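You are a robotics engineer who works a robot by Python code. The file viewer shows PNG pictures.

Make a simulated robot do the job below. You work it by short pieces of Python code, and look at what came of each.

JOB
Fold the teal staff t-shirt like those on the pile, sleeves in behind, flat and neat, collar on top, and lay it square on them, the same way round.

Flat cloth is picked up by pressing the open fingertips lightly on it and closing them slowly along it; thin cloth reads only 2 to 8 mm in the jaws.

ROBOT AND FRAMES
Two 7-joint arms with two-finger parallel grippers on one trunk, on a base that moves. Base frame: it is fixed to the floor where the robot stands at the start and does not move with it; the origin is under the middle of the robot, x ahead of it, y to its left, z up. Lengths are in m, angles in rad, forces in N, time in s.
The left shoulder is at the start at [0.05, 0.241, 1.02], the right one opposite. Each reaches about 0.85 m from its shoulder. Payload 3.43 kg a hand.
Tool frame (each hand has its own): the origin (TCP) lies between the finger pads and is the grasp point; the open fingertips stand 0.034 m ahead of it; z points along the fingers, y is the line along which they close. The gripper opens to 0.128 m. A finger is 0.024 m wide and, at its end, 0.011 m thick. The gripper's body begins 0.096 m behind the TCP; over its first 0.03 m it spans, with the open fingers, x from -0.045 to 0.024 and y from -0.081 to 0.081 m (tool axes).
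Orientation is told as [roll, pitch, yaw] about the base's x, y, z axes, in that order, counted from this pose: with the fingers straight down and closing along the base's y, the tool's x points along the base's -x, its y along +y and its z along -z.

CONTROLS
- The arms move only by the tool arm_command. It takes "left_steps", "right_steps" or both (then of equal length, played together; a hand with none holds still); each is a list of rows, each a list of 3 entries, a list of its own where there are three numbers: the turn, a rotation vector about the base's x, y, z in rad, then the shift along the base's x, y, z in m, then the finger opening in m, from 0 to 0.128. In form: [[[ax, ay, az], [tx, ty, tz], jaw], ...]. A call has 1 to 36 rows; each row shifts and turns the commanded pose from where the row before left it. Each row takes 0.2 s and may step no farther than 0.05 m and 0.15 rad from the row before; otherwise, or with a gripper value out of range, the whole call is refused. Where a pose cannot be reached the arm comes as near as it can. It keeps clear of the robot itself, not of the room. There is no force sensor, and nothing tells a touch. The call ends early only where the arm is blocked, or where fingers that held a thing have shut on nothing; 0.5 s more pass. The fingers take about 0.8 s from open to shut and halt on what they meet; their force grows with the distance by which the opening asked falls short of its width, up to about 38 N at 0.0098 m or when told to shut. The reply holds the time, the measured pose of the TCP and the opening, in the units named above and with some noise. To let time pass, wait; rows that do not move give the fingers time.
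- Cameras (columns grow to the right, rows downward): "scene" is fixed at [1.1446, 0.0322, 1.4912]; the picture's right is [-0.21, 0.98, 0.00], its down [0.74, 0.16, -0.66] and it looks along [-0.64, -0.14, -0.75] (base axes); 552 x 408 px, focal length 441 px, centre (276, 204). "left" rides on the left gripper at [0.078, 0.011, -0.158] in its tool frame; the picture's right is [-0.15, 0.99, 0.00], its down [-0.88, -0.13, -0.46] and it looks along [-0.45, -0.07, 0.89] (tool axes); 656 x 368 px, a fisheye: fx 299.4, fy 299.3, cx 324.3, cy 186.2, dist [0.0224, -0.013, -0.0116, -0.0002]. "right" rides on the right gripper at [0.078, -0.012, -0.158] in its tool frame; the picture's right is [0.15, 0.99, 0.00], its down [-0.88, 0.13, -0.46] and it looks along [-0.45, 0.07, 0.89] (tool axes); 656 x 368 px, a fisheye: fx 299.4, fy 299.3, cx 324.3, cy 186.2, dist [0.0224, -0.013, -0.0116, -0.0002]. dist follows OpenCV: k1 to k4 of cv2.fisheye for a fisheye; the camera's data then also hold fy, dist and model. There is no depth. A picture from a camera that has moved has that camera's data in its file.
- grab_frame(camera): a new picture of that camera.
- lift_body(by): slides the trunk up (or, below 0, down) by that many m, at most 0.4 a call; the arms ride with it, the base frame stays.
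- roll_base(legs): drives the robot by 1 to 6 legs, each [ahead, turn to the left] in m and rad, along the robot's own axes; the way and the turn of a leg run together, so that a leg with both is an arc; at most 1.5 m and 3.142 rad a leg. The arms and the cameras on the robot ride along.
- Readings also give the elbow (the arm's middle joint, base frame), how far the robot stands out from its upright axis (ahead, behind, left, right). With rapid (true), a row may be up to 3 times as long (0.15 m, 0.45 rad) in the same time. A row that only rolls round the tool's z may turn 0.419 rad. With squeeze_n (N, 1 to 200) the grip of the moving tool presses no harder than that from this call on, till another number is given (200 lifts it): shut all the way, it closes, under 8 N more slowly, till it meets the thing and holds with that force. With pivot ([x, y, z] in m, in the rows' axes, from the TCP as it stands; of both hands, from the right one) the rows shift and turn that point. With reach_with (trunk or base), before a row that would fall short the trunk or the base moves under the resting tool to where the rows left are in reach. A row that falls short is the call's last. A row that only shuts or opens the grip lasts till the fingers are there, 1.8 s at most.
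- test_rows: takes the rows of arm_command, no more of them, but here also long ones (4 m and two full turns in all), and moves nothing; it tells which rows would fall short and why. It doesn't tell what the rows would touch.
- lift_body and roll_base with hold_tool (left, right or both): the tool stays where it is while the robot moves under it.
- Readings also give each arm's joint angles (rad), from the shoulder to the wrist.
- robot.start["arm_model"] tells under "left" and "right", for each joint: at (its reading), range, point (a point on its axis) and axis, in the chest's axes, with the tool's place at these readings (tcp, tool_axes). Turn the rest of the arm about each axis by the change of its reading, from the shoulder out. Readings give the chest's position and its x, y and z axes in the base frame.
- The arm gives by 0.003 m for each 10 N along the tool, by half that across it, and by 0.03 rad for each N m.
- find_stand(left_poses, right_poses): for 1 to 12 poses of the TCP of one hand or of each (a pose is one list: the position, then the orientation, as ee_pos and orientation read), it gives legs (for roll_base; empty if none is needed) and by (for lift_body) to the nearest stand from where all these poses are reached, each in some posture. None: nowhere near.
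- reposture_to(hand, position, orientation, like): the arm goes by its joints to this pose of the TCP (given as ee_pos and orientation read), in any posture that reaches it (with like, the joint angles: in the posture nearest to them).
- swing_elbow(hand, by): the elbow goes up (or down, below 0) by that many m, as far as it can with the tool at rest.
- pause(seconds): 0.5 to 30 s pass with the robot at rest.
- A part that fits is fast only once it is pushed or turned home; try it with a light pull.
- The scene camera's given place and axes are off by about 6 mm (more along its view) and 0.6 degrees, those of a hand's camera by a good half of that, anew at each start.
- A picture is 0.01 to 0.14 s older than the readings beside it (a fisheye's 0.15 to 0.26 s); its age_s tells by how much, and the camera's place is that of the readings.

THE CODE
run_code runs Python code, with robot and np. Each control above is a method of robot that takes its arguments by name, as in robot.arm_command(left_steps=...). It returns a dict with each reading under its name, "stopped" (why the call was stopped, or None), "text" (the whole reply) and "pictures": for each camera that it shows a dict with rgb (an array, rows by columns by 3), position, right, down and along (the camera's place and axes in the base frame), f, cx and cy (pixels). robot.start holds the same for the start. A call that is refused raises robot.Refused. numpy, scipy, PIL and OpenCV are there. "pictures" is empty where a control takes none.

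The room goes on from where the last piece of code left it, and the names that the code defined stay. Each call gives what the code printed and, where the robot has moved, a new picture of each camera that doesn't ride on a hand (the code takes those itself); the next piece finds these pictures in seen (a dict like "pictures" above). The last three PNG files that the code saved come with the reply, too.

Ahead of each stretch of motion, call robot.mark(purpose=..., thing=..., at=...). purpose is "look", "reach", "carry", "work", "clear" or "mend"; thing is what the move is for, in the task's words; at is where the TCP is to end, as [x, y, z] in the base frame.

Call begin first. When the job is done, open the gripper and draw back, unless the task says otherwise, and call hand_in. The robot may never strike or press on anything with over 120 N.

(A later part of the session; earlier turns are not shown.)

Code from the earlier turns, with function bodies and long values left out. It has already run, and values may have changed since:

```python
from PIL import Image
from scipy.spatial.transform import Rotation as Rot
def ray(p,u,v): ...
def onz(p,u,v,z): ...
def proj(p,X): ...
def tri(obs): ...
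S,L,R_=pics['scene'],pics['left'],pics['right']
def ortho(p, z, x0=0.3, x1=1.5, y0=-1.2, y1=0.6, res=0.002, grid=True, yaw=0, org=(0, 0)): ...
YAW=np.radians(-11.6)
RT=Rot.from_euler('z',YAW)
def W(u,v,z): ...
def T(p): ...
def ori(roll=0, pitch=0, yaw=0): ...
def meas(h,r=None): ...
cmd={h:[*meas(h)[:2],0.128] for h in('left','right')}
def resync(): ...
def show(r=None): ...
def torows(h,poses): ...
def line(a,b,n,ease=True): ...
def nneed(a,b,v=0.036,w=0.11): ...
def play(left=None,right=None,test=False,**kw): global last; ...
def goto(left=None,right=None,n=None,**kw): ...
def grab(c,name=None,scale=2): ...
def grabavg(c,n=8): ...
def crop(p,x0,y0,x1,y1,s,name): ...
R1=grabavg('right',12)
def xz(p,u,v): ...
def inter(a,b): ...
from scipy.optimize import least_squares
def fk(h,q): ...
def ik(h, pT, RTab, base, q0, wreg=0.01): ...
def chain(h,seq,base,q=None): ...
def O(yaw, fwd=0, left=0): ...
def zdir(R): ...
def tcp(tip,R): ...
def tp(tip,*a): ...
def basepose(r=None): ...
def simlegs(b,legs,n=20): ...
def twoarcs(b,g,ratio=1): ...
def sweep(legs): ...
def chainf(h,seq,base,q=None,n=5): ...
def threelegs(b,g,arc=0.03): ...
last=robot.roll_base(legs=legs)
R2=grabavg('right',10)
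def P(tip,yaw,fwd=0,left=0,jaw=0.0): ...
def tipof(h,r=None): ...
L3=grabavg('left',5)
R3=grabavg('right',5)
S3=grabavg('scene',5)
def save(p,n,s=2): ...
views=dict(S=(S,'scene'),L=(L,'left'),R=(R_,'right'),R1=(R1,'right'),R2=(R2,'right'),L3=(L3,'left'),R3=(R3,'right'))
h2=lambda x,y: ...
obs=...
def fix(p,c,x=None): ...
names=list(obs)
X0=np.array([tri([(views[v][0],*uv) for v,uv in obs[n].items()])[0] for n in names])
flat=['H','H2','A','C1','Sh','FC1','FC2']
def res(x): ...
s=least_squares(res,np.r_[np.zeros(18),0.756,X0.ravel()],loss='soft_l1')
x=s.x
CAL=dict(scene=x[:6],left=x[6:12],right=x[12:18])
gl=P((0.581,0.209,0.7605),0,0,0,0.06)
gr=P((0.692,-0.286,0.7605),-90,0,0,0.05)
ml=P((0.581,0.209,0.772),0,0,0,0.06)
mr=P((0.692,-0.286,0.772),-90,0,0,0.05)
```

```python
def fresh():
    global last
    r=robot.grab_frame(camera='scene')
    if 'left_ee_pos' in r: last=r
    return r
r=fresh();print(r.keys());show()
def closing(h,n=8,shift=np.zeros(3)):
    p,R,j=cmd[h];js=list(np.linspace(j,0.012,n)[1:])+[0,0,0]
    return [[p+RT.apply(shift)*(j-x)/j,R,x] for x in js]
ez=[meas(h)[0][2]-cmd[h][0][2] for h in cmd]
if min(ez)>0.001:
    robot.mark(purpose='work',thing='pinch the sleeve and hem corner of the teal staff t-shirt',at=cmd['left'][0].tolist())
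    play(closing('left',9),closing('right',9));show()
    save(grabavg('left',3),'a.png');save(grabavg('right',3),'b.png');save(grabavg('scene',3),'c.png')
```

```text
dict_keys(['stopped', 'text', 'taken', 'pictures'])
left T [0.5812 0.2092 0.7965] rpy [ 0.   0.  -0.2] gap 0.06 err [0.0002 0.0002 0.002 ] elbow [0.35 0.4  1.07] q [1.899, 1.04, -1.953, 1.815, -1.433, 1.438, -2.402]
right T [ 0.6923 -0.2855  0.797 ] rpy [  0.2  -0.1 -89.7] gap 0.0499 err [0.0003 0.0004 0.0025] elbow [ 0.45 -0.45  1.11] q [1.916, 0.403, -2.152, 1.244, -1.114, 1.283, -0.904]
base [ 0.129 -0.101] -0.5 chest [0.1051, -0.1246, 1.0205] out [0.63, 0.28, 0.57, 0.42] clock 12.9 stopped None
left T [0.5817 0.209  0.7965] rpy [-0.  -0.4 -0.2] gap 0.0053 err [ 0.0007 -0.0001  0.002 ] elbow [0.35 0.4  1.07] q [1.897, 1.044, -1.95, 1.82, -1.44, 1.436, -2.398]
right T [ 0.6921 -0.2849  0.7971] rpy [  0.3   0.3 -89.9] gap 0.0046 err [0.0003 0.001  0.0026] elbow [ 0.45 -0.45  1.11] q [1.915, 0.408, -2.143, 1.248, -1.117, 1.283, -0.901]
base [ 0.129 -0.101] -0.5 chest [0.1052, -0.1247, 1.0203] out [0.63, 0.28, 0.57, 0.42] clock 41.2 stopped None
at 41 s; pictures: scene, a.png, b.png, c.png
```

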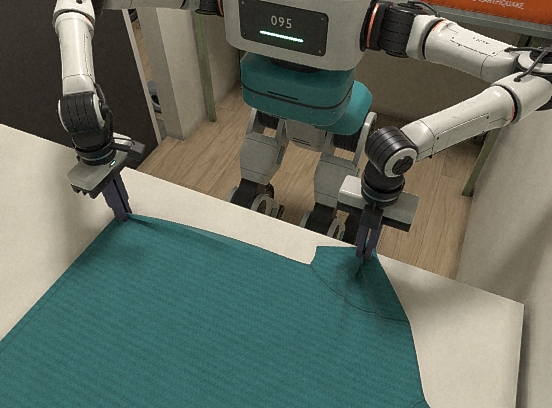

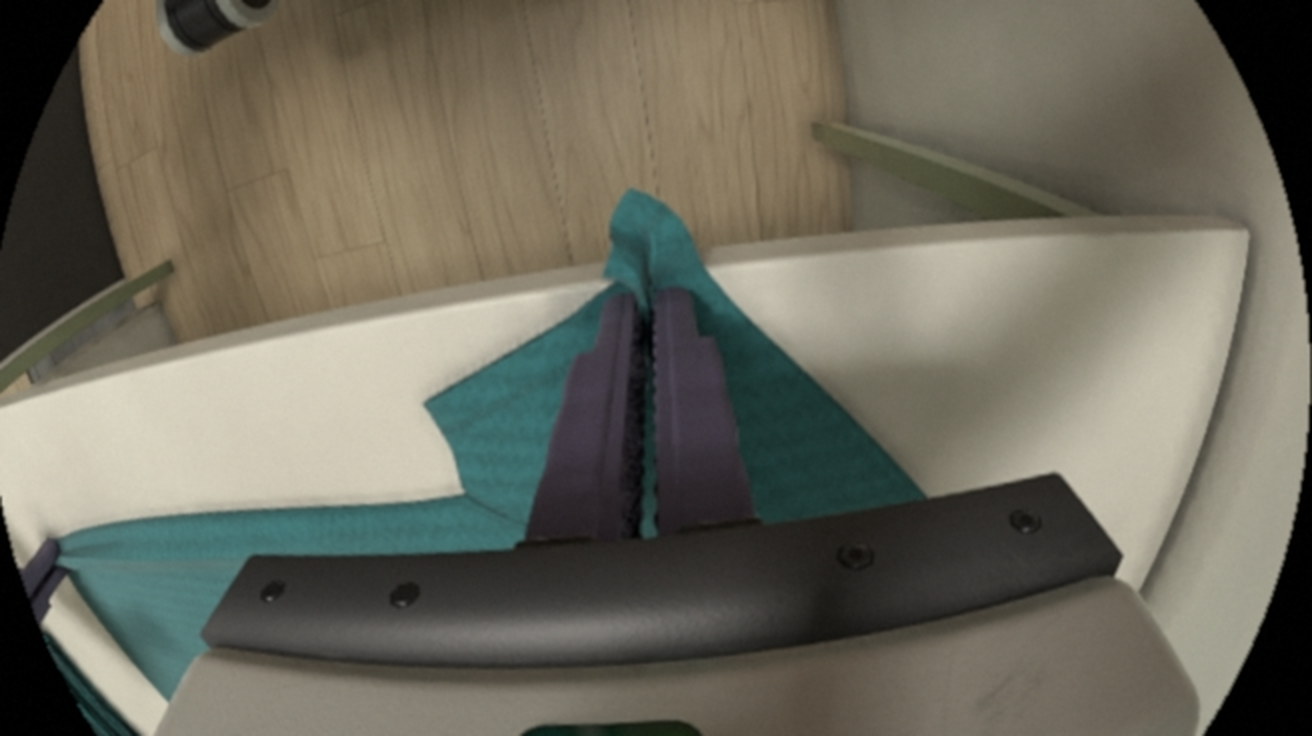

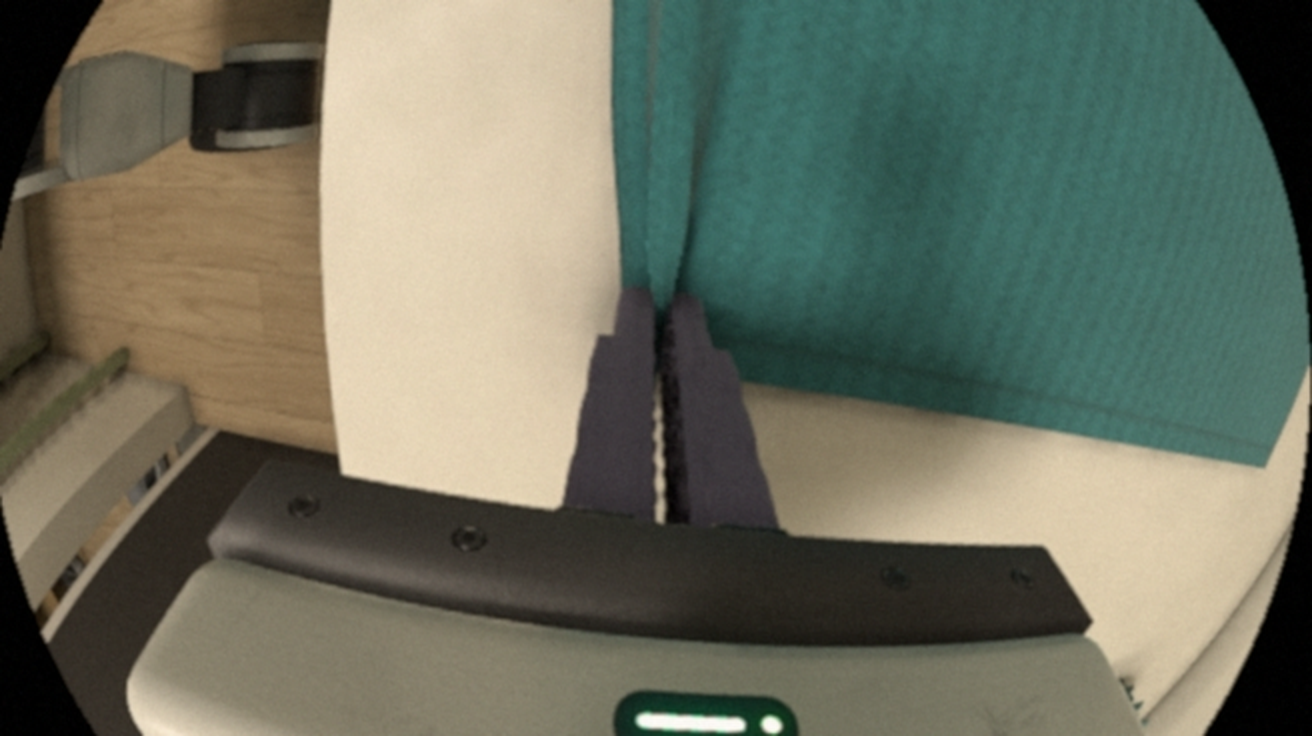

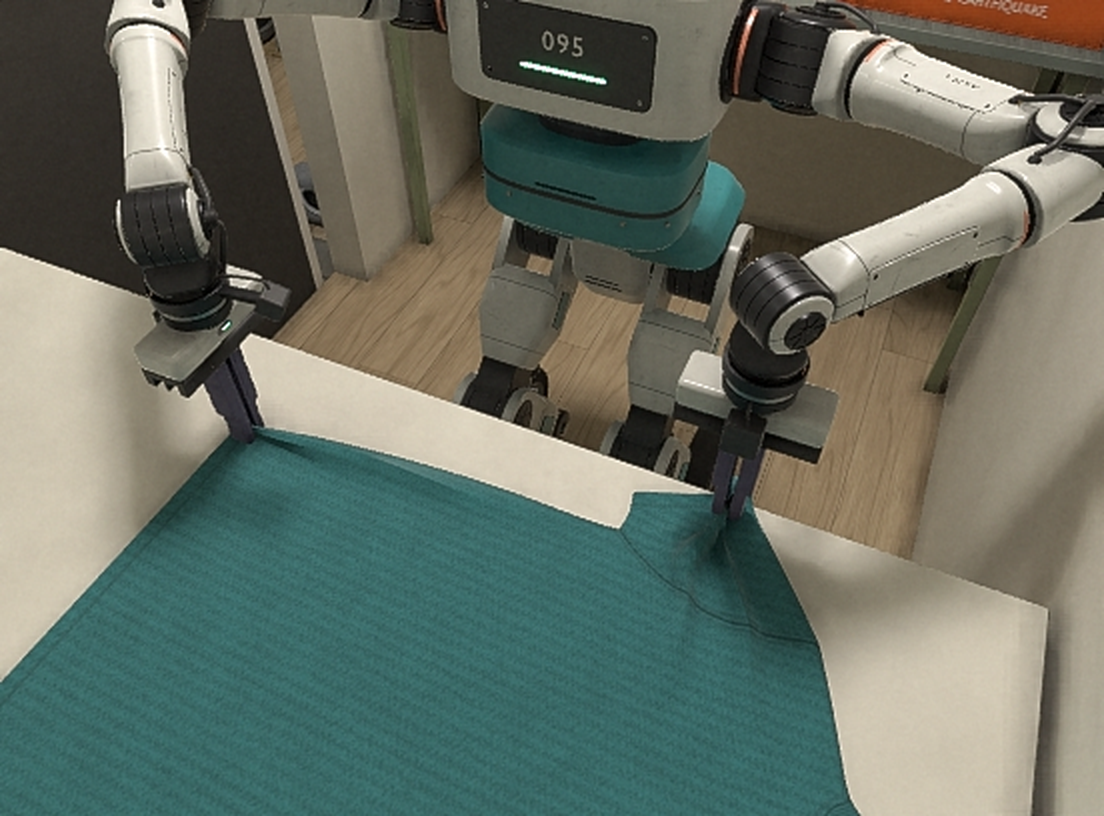

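```python
ZT=0.7625
def plan(p,c,name,z=ZT+0.002,x0=0.45,x1=1.25,y0=-0.5,y1=0.5,res=0.001):
    im=ortho(fix(p,c),z,x0=x0,x1=x1,y0=y0,y1=y1,res=res,yaw=YAW)
    if name: Image.fromarray(im).save(name)
    return im
def spline(h,keys,n,ease=0.5):
    # keys: list of poses; smooth curve through them from the commanded pose, n rows
    from scipy.interpolate import PchipInterpolator
    K=[cmd[h]]+list(keys) if isinstance(h,str) else [h]+list(keys)
    t=np.linspace(0,1,len(K));R00=K[0][1]
    Y=np.array([np.r_[k[0],(k[1]*R00.inv()).as_rotvec(),k[2]] for k in K]);f=PchipInterpolator(t,Y)
    s=np.arange(1,n+1)/n;s=(1-ease)*s+ease*(0.5-0.5*np.cos(np.pi*s));Z=f(s)
    return [[z[:3],Rot.from_rotvec(z[3:6])*R00,float(z[6])] for z in Z]
pl=spline('left',[P((0.548,0.209,0.79),0),P((0.49,0.209,0.80),0),P((0.432,0.209,0.81),0)],12)
pr=spline('right',[P((0.657,-0.286,0.775),-90),P((0.598,-0.286,0.777),-90),P((0.540,-0.286,0.778),-90)],12)
robot.mark(purpose='work',thing='draw the teal staff t-shirt nearer',at=pl[-1][0].tolist())
play(pl,pr);show()
S4=last['pictures']['scene'];plan(S4,'scene','a.png',x0=0.35,x1=1.15);save(S4,'b.png')
```

```text
left T [0.4326 0.2092 0.844 ] rpy [-0.1 -0.1 -0.1] gap 0.005 err [ 0.0006  0.     -0.    ] elbow [0.24 0.44 1.05] q [2.115, 1.414, -1.892, 2.367, -1.36, 1.66, -2.185]
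right T [ 0.5402 -0.285   0.8124] rpy [  0.    0.  -89.9] gap 0.0043 err [0.0004 0.0009 0.0004] elbow [ 0.39 -0.53  1.14] q [2.142, 0.684, -2.171, 1.974, -1.234, 1.222, -0.485]
base [ 0.129 -0.101] -0.5 chest [0.1057, -0.1247, 1.0188] out [0.48, 0.28, 0.61, 0.5] clock 44.0 stopped None
Traceback (most recent call last):
  File "code19", line 19, in <module>
    S4=last['pictures']['scene'];plan(S4,'scene','a.png',x0=0.35,x1=1.15);save(S4,'b.png')
       ~~~~~~~~~~~~~~~~^^^^^^^^^
KeyError: 'scene'
at 44 s; pictures: scene
```

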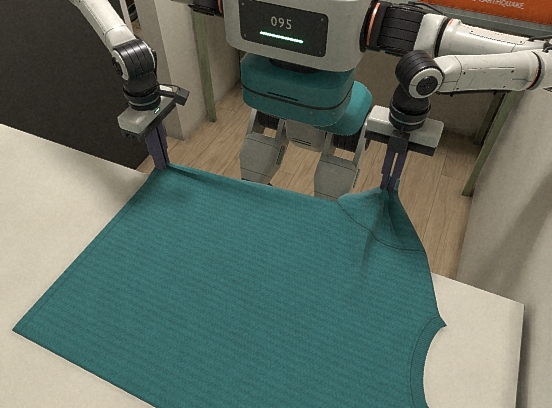

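```python
S4=seen['scene'];plan(S4,'scene','a.png',x0=0.35,x1=1.15);save(S4,'b.png')
def mt(p,c,u,v,z=None): return T(onz(fix(p,c),u,v,ZT+0.002 if z is None else z)).round(4)
print(mt(S4,'scene',12,329),mt(S4,'scene',447,325),mt(S4,'scene',155,407))
```

```text
[ 0.9844 -0.3069  0.7645] [0.6719 0.3848 0.7645] [ 0.9923 -0.0056  0.7645]
at 44 s; pictures: a.png, b.png
```

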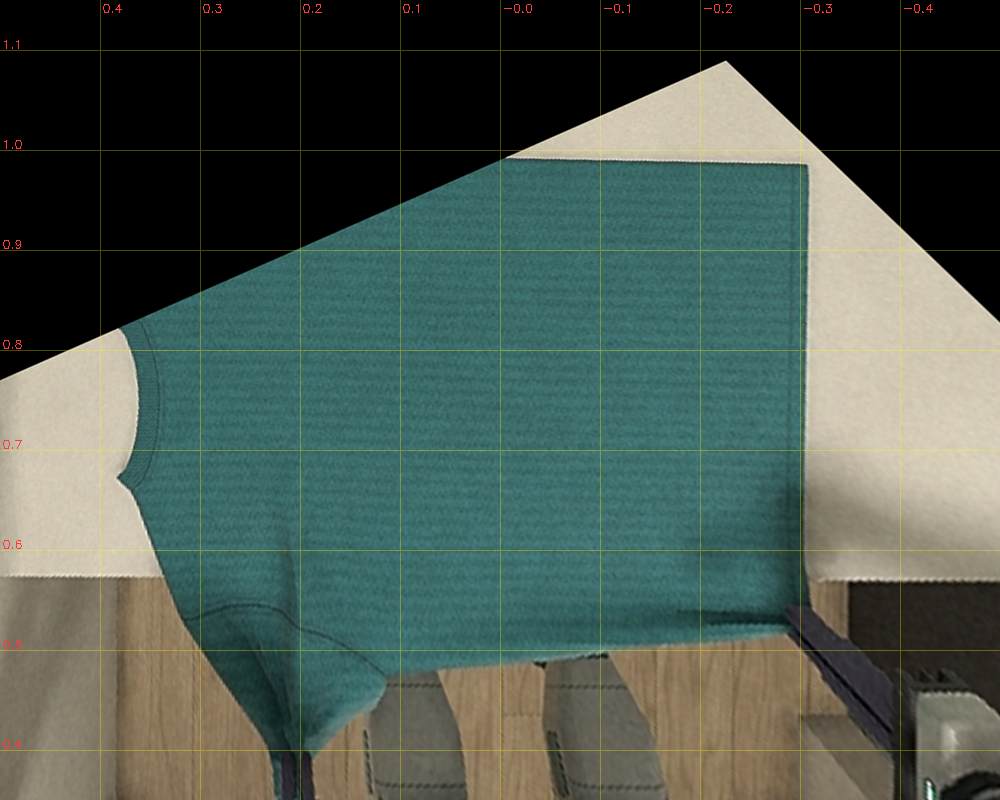

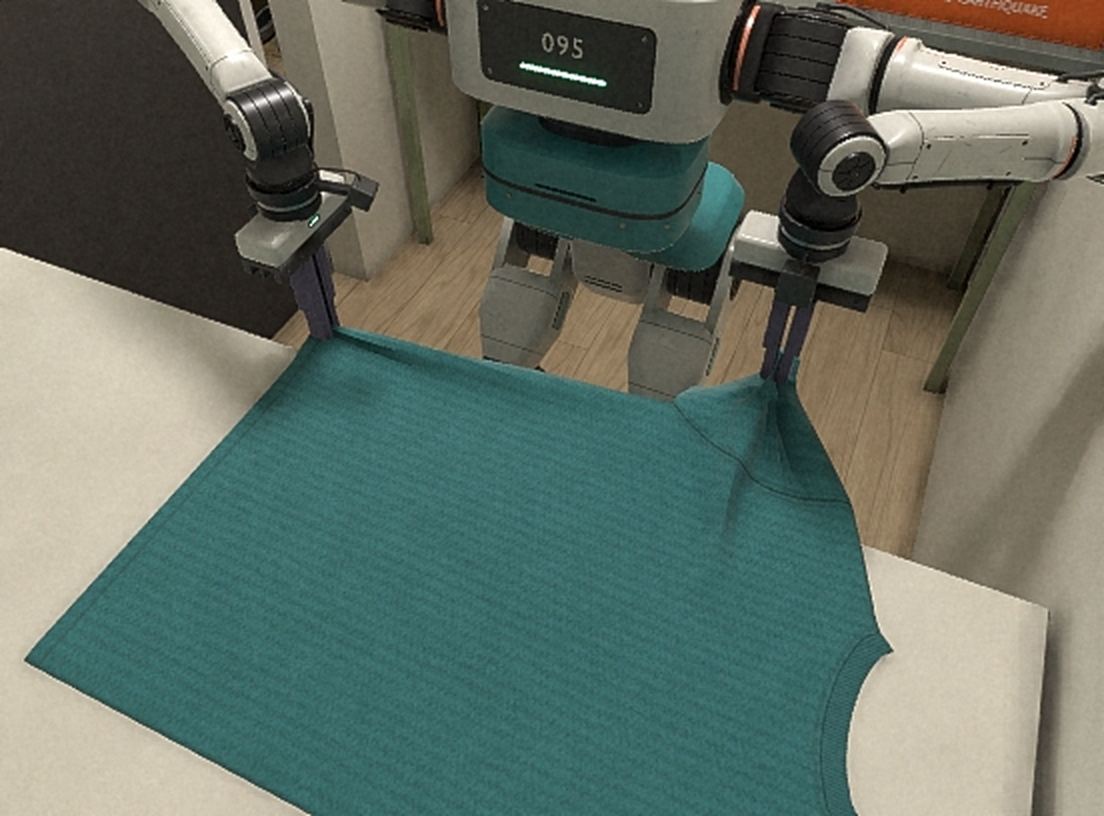

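```python
pl=spline('left',[P((0.462,0.209,0.865),0,-2),P((0.53,0.208,0.918),0,-6),P((0.62,0.207,0.94),0,-10)],10)
pr=spline('right',[P((0.553,-0.286,0.797),-90,-8),P((0.577,-0.286,0.816),-90,-16),P((0.608,-0.286,0.826),-90,-25)],10)
play(pl,pr,test=True)
robot.mark(purpose='work',thing='fold the near side and sleeve of the teal staff t-shirt in',at=pl[-1][0].tolist())
play(pl,pr);show()
save(grab('scene'),'b.png');save(grab('left'),'a.png');save(grab('right'),'c.png')
```

```text
every row is in reach
left T [0.6258 0.2068 0.9737] rpy [-0.  10.  -0.1] gap 0.0053 err [-0.0001 -0.0002  0.0002] elbow [0.4  0.33 1.14] q [2.086, 0.716, -1.833, 1.21, -1.154, 1.937, -2.63]
right T [ 0.623  -0.2852  0.8573] rpy [-24.7   0.  -90.1] gap 0.0043 err [0.0008 0.0007 0.0005] elbow [ 0.46 -0.43  1.11] q [1.904, 0.335, -2.072, 1.03, -0.866, 1.784, -0.993]
base [ 0.129 -0.101] -0.5 chest [0.1056, -0.1247, 1.0194] out [0.65, 0.28, 0.5, 0.4] clock 47.4 stopped None
at 48 s; pictures: scene, b.png, a.png, c.png
```

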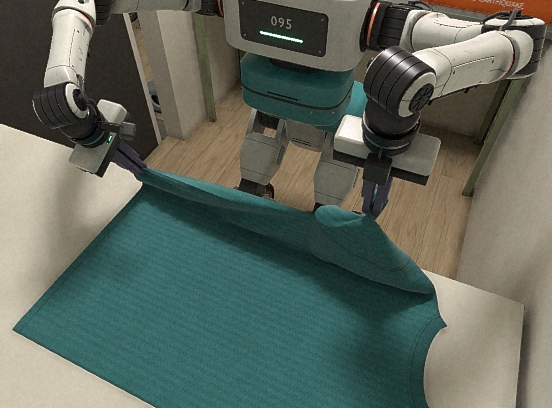

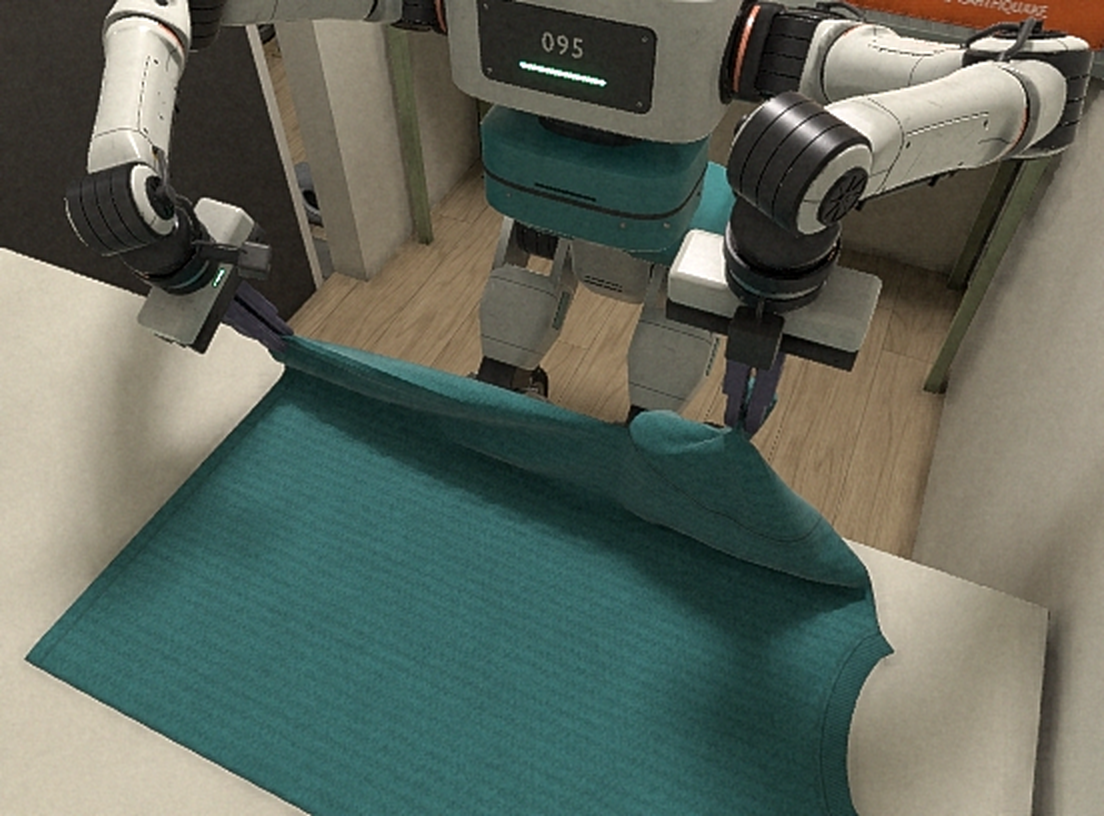

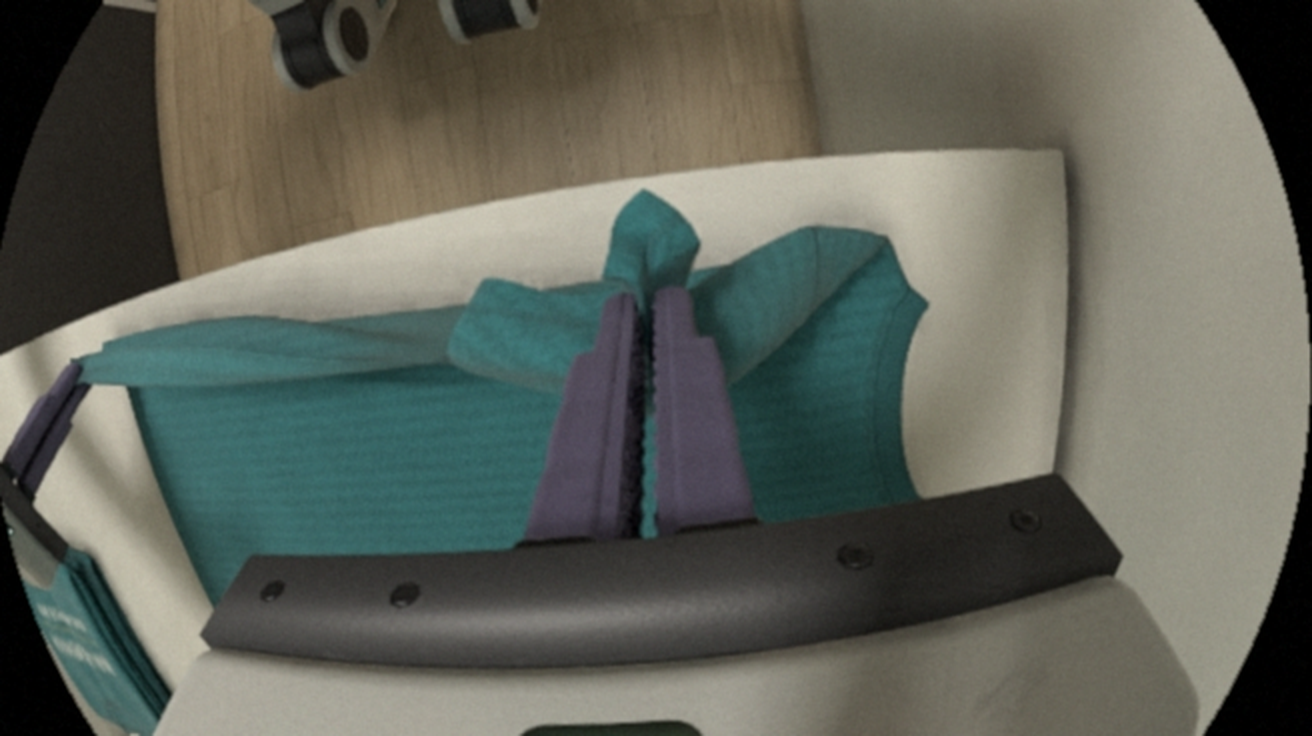

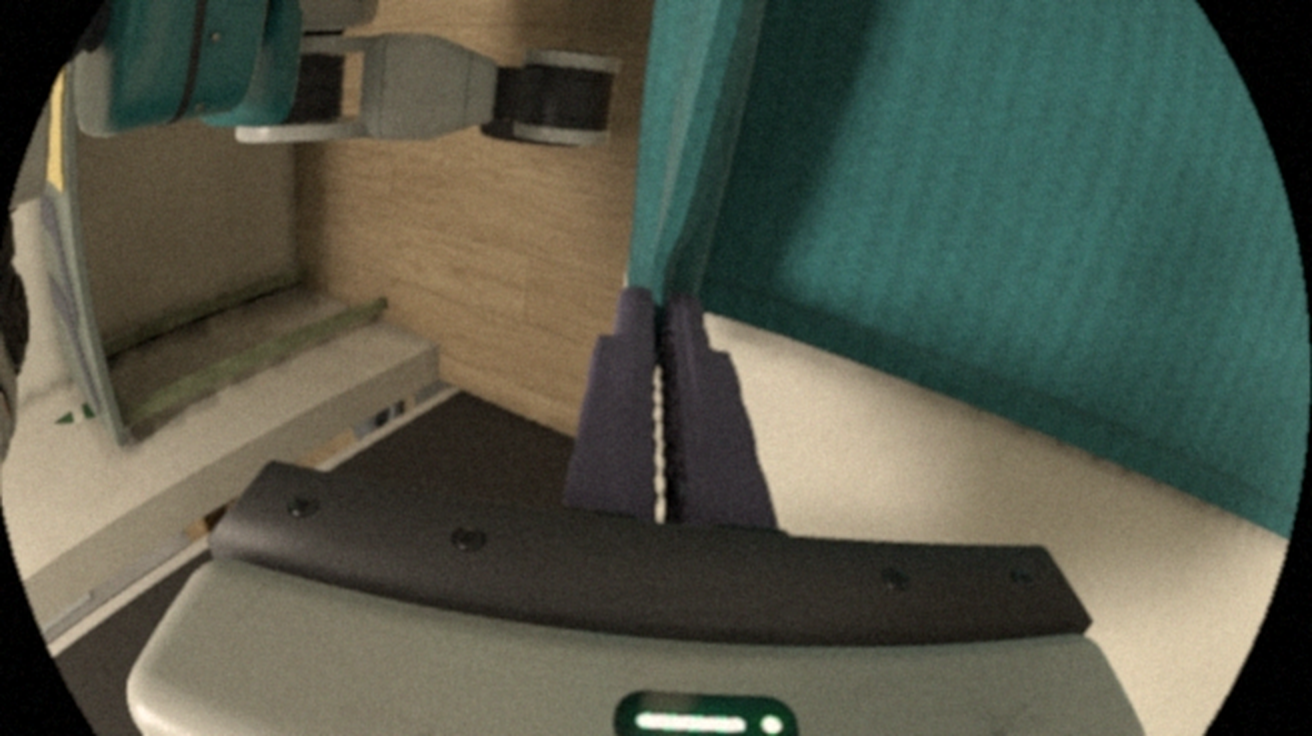

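```python
R5=grab('right');S5=seen['scene']
crop(R5,30,0,330,90,4,'a.png');crop(S5,230,40,390,150,7,'b.png')
b=basepose();print(b)
for z in(0.65,0.7,0.75,0.8,0.85):
    print(z,[ (T(onz(fix(R5,'right'),u,v,z))-[b[0],b[1],0]).round(3) for u,v in[(151,30),(133,30),(107.5,18.5)]],(T(onz(fix(S5,'scene'),265,103.5,z))-[b[0],b[1],0]).round(3))
```

```text
(np.float64(0.12883412492719998), np.float64(-0.10146673471755475), np.float64(-0.48940947726036926), 1.0194)
0.65 [array([ 0.001, -0.096,  0.65 ]), array([-0.075, -0.093,  0.65 ]), array([-0.22 , -0.054,  0.65 ])] [-0.056 -0.143  0.65 ]
0.7 [array([ 0.078, -0.097,  0.7  ]), array([ 0.012, -0.094,  0.7  ]), array([-0.112, -0.061,  0.7  ])] [ 0.006 -0.113  0.7  ]
0.75 [array([ 0.155, -0.098,  0.75 ]), array([ 0.1  , -0.096,  0.75 ]), array([-0.004, -0.068,  0.75 ])] [ 0.068 -0.083  0.75 ]
0.8 [array([ 0.232, -0.099,  0.8  ]), array([ 0.187, -0.098,  0.8  ]), array([ 0.103, -0.075,  0.8  ])] [ 0.13  -0.054  0.8  ]
0.85 [array([ 0.308, -0.101,  0.85 ]), array([ 0.275, -0.099,  0.85 ]), array([ 0.211, -0.082,  0.85 ])] [ 0.193 -0.024  0.85 ]
at 48 s; pictures: a.png, b.png
```

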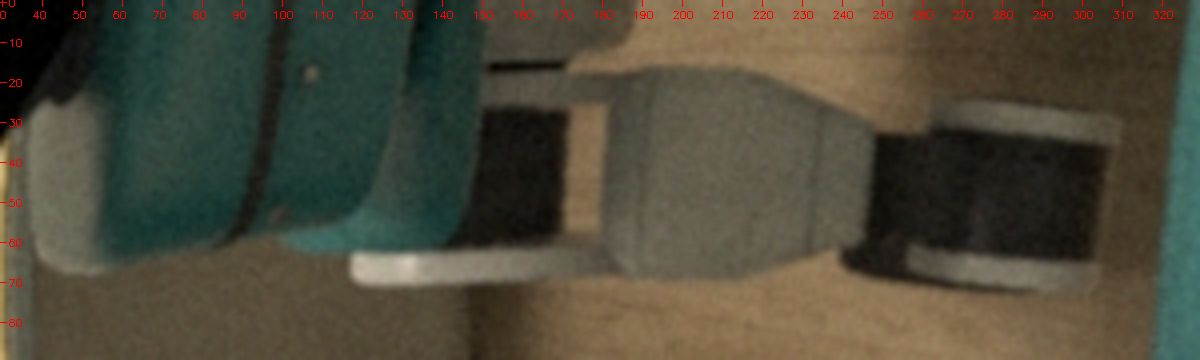

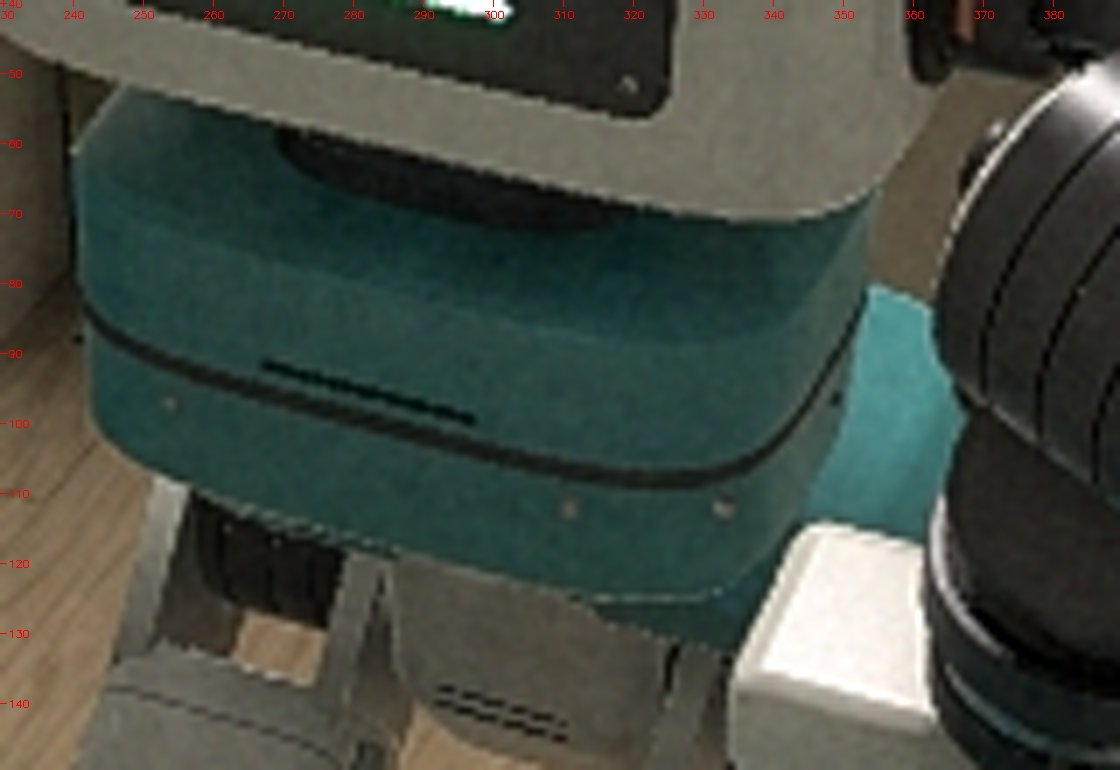

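```python
X,e=tri([(fix(R5,'right'),107.2,18),(fix(S5,'scene'),253.7,97)]);print(T(X)-[b[0],b[1],0],e)
for bu in(0.33,0.39):
    B2=(bu,-0.103,0,1.02);print(B2)
    q=chainf('left',[tp((0.62,0.207,0.94),0,-10),tp((0.71,0.205,0.89),0,-30),tp((0.77,0.204,0.80),0,-45),tp((0.77,0.204,0.785),0,-55),tp((0.77,0.204,0.785),35,-55)],B2)
    q=chainf('right',[tp((0.608,-0.286,0.826),-90,-25),tp((0.64,-0.286,0.81),-90,-45),tp((0.645,-0.286,0.785),-90,-60),tp((0.645,-0.286,0.785),-90,-70)],B2)
```

```text
[ 0.14487758 -0.07766551  0.82107108] [0.0013, 0.0013]
(0.33, -0.103, 0, 1.02)
left [0.626 0.207 0.973] err 0.000 0.00 elbow [0.47 0.42 1.12] v-range 0.35 0.42 q [ 2.44  1.19 -1.91  2.06 -0.92  1.94 -2.21]
left [0.727 0.205 0.919] err 0.000 0.00 elbow [0.58 0.35 1.13] v-range 0.35 0.41 q [ 2.11  0.8  -2.06  1.46 -0.91  1.97 -2.53]
left [0.794 0.204 0.824] err 0.005 0.02 elbow [0.67 0.23 1.08] v-range 0.23 0.34 q [ 1.84  0.35 -2.52  0.8  -0.63  1.98 -2.97]
left [0.798 0.204 0.805] err 0.029 0.11 elbow [0.67 0.23 1.06] v-range 0.23 0.23 q [ 1.78  0.35 -2.54  0.81 -0.61  1.98 -2.97]
left [0.798 0.204 0.805] err 0.029 0.11 elbow [0.67 0.23 1.06] v-range 0.23 0.23 q [ 1.78  0.35 -2.54  0.81 -0.61  1.98 -2.36]
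right [ 0.622 -0.286  0.857] err 0.000 0.00 elbow [ 0.59 -0.55  1.11] v-range -0.55 -0.46 q [ 2.03  0.8  -1.93  2.05 -0.9   1.58 -0.43]
right [ 0.664 -0.286  0.834] err 0.000 0.00 elbow [ 0.64 -0.5   1.09] v-range -0.55 -0.5 q [ 1.86  0.59 -2.05  1.59 -0.72  1.77 -0.69]
right [ 0.674 -0.286  0.802] err 0.000 0.00 elbow [ 0.67 -0.45  1.05] v-range -0.5 -0.45 q [ 1.73  0.41 -2.2   1.29 -0.57  1.91 -0.88]
right [ 0.677 -0.286  0.797] err 0.002 0.01 elbow [ 0.68 -0.4   1.06] v-range -0.45 -0.4 q [ 1.75  0.22 -2.54  1.12 -0.3   1.98 -1.11]
(0.39, -0.103, 0, 1.02)
left [0.626 0.207 0.973] err 0.000 0.00 elbow [0.49 0.43 1.1 ] v-range 0.35 0.43 q [ 2.65  1.3  -2.01  2.24 -0.81  1.97 -2.11]
left [0.727 0.205 0.919] err 0.000 0.00 elbow [0.6  0.38 1.13] v-range 0.38 0.43 q [ 2.2   0.96 -2.08  1.74 -0.88  1.94 -2.39]
left [0.794 0.204 0.824] err 0.000 0.00 elbow [0.69 0.31 1.08] v-range 0.31 0.37 q [ 1.84  0.64 -2.17  1.2  -0.86  1.97 -2.69]
left [0.798 0.204 0.805] err 0.004 0.02 elbow [0.72 0.25 1.08] v-range 0.25 0.3 q [ 1.83  0.42 -2.54  1.   -0.6   1.98 -2.91]
left [0.798 0.204 0.805] err 0.004 0.02 elbow [0.72 0.25 1.08] v-range 0.25 0.25 q [ 1.83  0.42 -2.54  1.   -0.6   1.98 -2.3 ]
right [ 0.622 -0.286  0.857] err 0.000 0.00 elbow [ 0.63 -0.57  1.12] v-range -0.57 -0.46 q [ 2.1   0.86 -1.96  2.28 -0.87  1.5  -0.31]
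right [ 0.664 -0.286  0.834] err 0.000 0.00 elbow [ 0.68 -0.53  1.09] v-range -0.56 -0.53 q [ 1.89  0.7  -2.03  1.86 -0.73  1.67 -0.56]
right [ 0.674 -0.286  0.802] err 0.000 0.00 elbow [ 0.71 -0.5   1.05] v-range -0.53 -0.5 q [ 1.72  0.57 -2.11  1.6  -0.62  1.79 -0.71]
right [ 0.677 -0.286  0.797] err 0.000 0.00 elbow [ 0.72 -0.47  1.04] v-range -0.49 -0.47 q [ 1.67  0.47 -2.21  1.45 -0.51  1.89 -0.81]
at 48 s; pictures: none, as the robot has not moved
```

```python
robot.mark(purpose='work',thing='fold the near side and sleeve of the teal staff t-shirt in',at=cmd['left'][0].tolist())
last=robot.roll_base(legs=[[0.255,0.008]],hold_tool='both');show();print(last['text'][:300] if last['stopped'] else '')
resync()
pl=spline('left',[P((0.70,0.206,0.908),0,-26),P((0.755,0.205,0.855),0,-38),P((0.778,0.204,0.805),0,-46)],10)
pr=spline('right',[P((0.632,-0.287,0.820),-90,-38),P((0.648,-0.287,0.808),-90,-50),P((0.655,-0.287,0.795),-90,-58)],10)
r=play(pl,pr,test=True)
if 'every row' in r['text'] and not last['stopped']:
    robot.mark(purpose='work',thing='fold the near side and sleeve of the teal staff t-shirt in',at=pl[-1][0].tolist())
    play(pl,pr);show()
S6=grab('scene');save(S6,'b.png');save(grab('left'),'a.png');save(grab('right'),'c.png')
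```

```text
left T [0.6315 0.2092 0.9734] rpy [-0.1 10.   0.2] gap 0.0053 err [ 0.006   0.001  -0.0001] elbow [0.51 0.43 1.09] q [2.395, 1.306, -1.735, 2.224, -0.833, 2.018, -2.072]
right T [ 0.6311 -0.2832  0.8572] rpy [-25.   -0.2 -89.3] gap 0.0043 err [0.0092 0.001  0.0004] elbow [ 0.63 -0.55  1.15] q [2.22, 0.806, -2.096, 2.248, -0.82, 1.442, -0.389]
base [ 0.391 -0.102] 0.6 chest [0.3625, -0.1783, 1.0191] out [0.39, 0.28, 0.6, 0.52] clock 54.1 stopped None

every row is in reach
left T [0.8022 0.204  0.8285] rpy [ 0.2 45.8  0.2] gap 0.0053 err [-0.0003  0.     -0.0001] elbow [0.7  0.3  1.08] q [1.826, 0.595, -2.169, 1.133, -0.855, 2.004, -2.71]
right T [ 0.6838 -0.2867  0.8132] rpy [-58.1   0.  -90.1] gap 0.0043 err [0.     0.0003 0.0002] elbow [ 0.71 -0.49  1.07] q [1.799, 0.562, -2.166, 1.604, -0.593, 1.78, -0.742]
base [ 0.391 -0.102] 0.6 chest [0.3624, -0.1783, 1.0196] out [0.64, 0.28, 0.47, 0.47] clock 56.8 stopped None
at 57 s; pictures: scene, b.png, a.png, c.png
```

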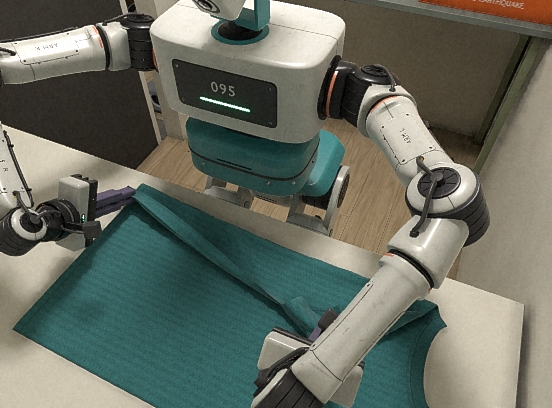

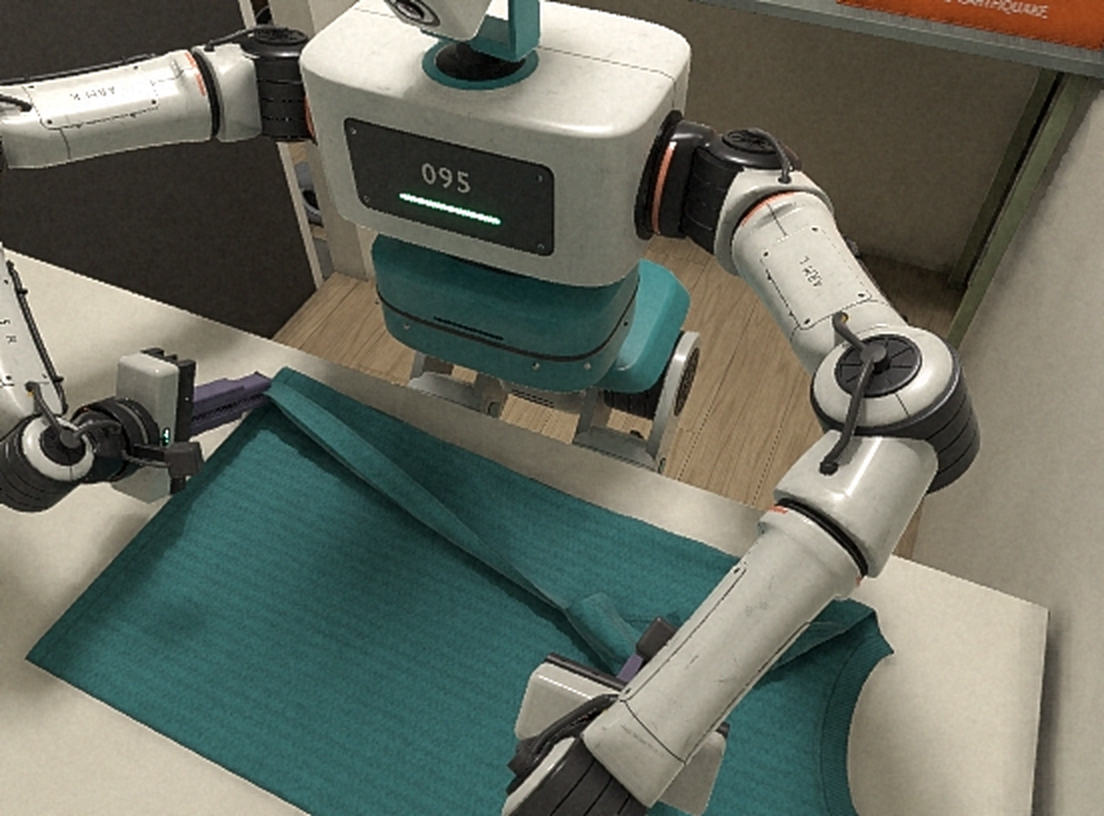

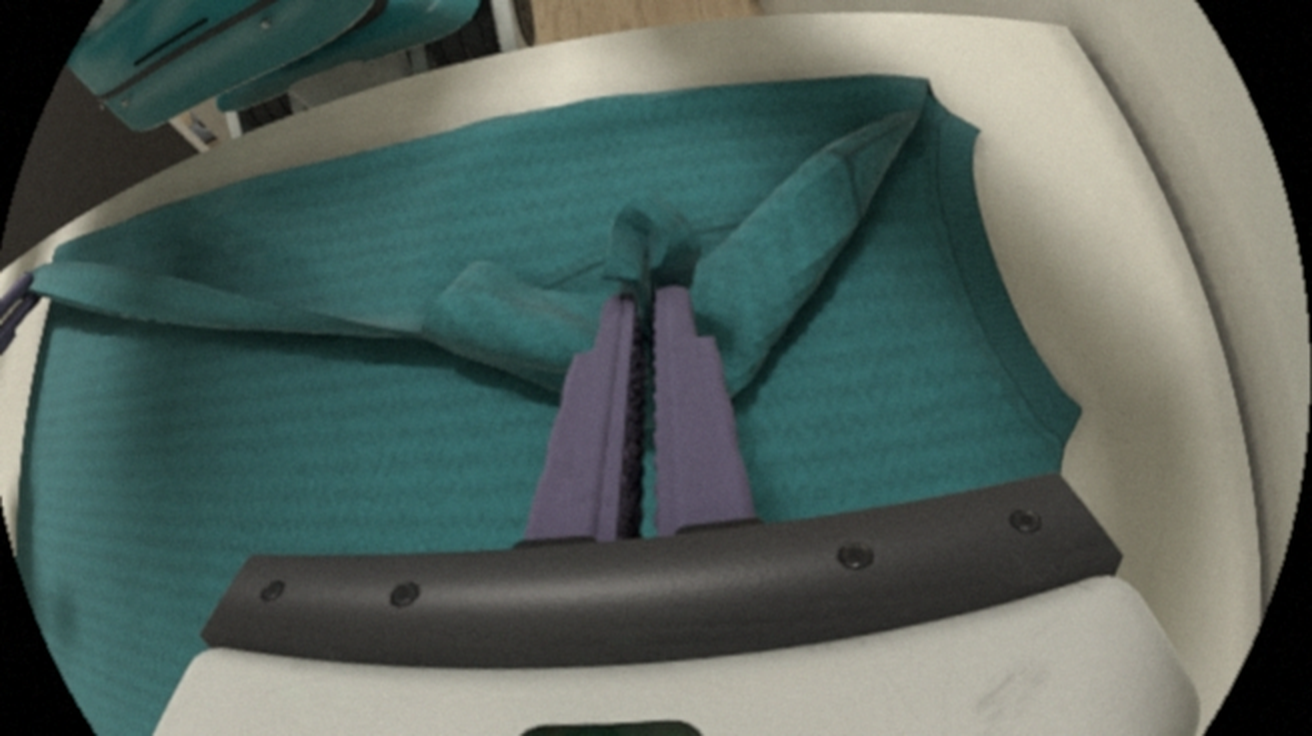

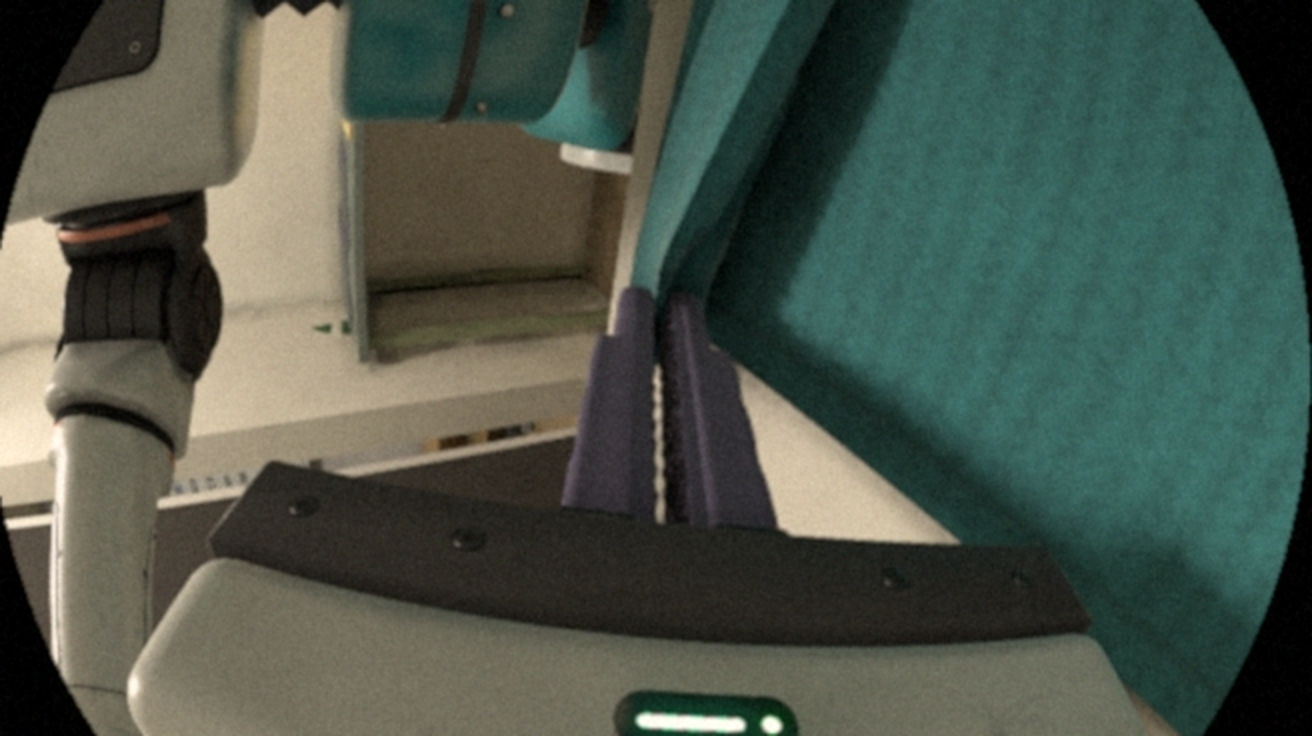

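```python
plan(S6,'scene','a.png',z=ZT+0.008,x0=0.5,x1=1.15)
L6=grab('left');plan(L6,'left','b.png',z=ZT+0.008,x0=0.5,x1=1.15)
```

```text
at 57 s; pictures: a.png, b.png
```

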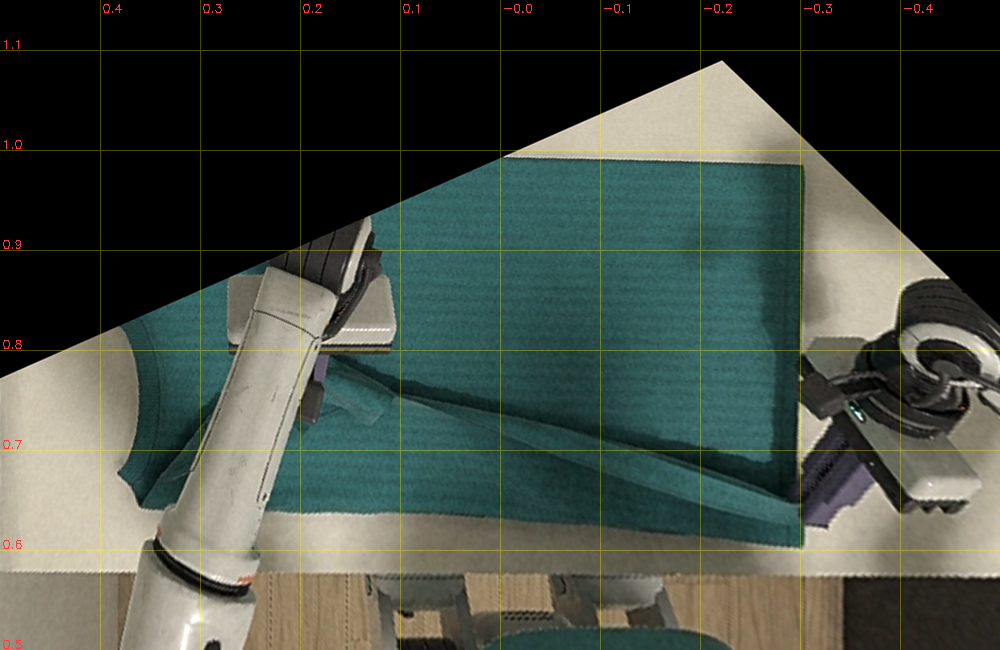

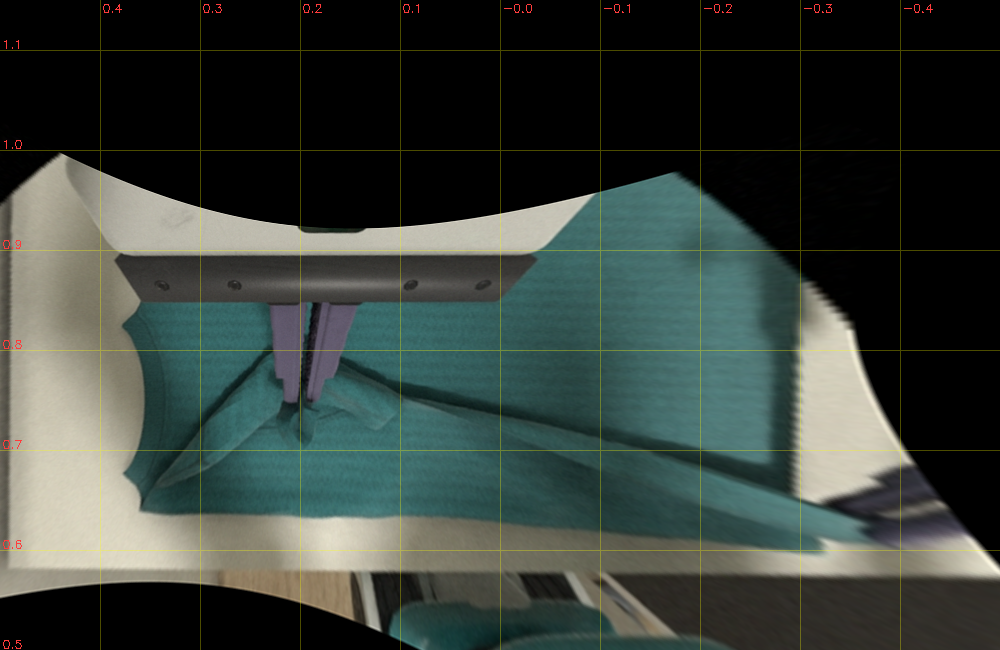

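```python
pl=spline('left',[P((0.748,0.204,0.826),0,-47),P((0.728,0.204,0.818),0,-49),P((0.730,0.204,0.788),0,-52)],7)
pr=spline('right',[P((0.650,-0.287,0.796),-90,-59),P((0.646,-0.287,0.794),-90,-60),P((0.645,-0.287,0.790),-90,-60)],7)
robot.mark(purpose='work',thing='fold the near side and sleeve of the teal staff t-shirt in',at=pl[-1][0].tolist())
play(pl,pr);show()
S6=grab('scene');plan(S6,'scene','a.png',z=ZT+0.008,x0=0.5,x1=1.15)
L6=grab('left');plan(L6,'left','b.png',z=ZT+0.008,x0=0.5,x1=1.15);save(L6,'c.png')
```

```text
left T [0.7567 0.2032 0.8093] rpy [ 0.3 51.9  0.3] gap 0.005 err [-0.0003 -0.0008  0.0004] elbow [0.69 0.32 1.07] q [1.799, 0.667, -2.194, 1.297, -0.824, 1.979, -2.637]
right T [ 0.675 -0.287  0.807] rpy [-60.   -0.2 -90.2] gap 0.0043 err [ 0.0005 -0.0001  0.    ] elbow [ 0.71 -0.49  1.06] q [1.775, 0.565, -2.171, 1.614, -0.59, 1.777, -0.737]
base [ 0.391 -0.102] 0.6 chest [0.3625, -0.1783, 1.0196] out [0.61, 0.28, 0.49, 0.47] clock 58.9 stopped None
at 59 s; pictures: scene, a.png, b.png, c.png
```

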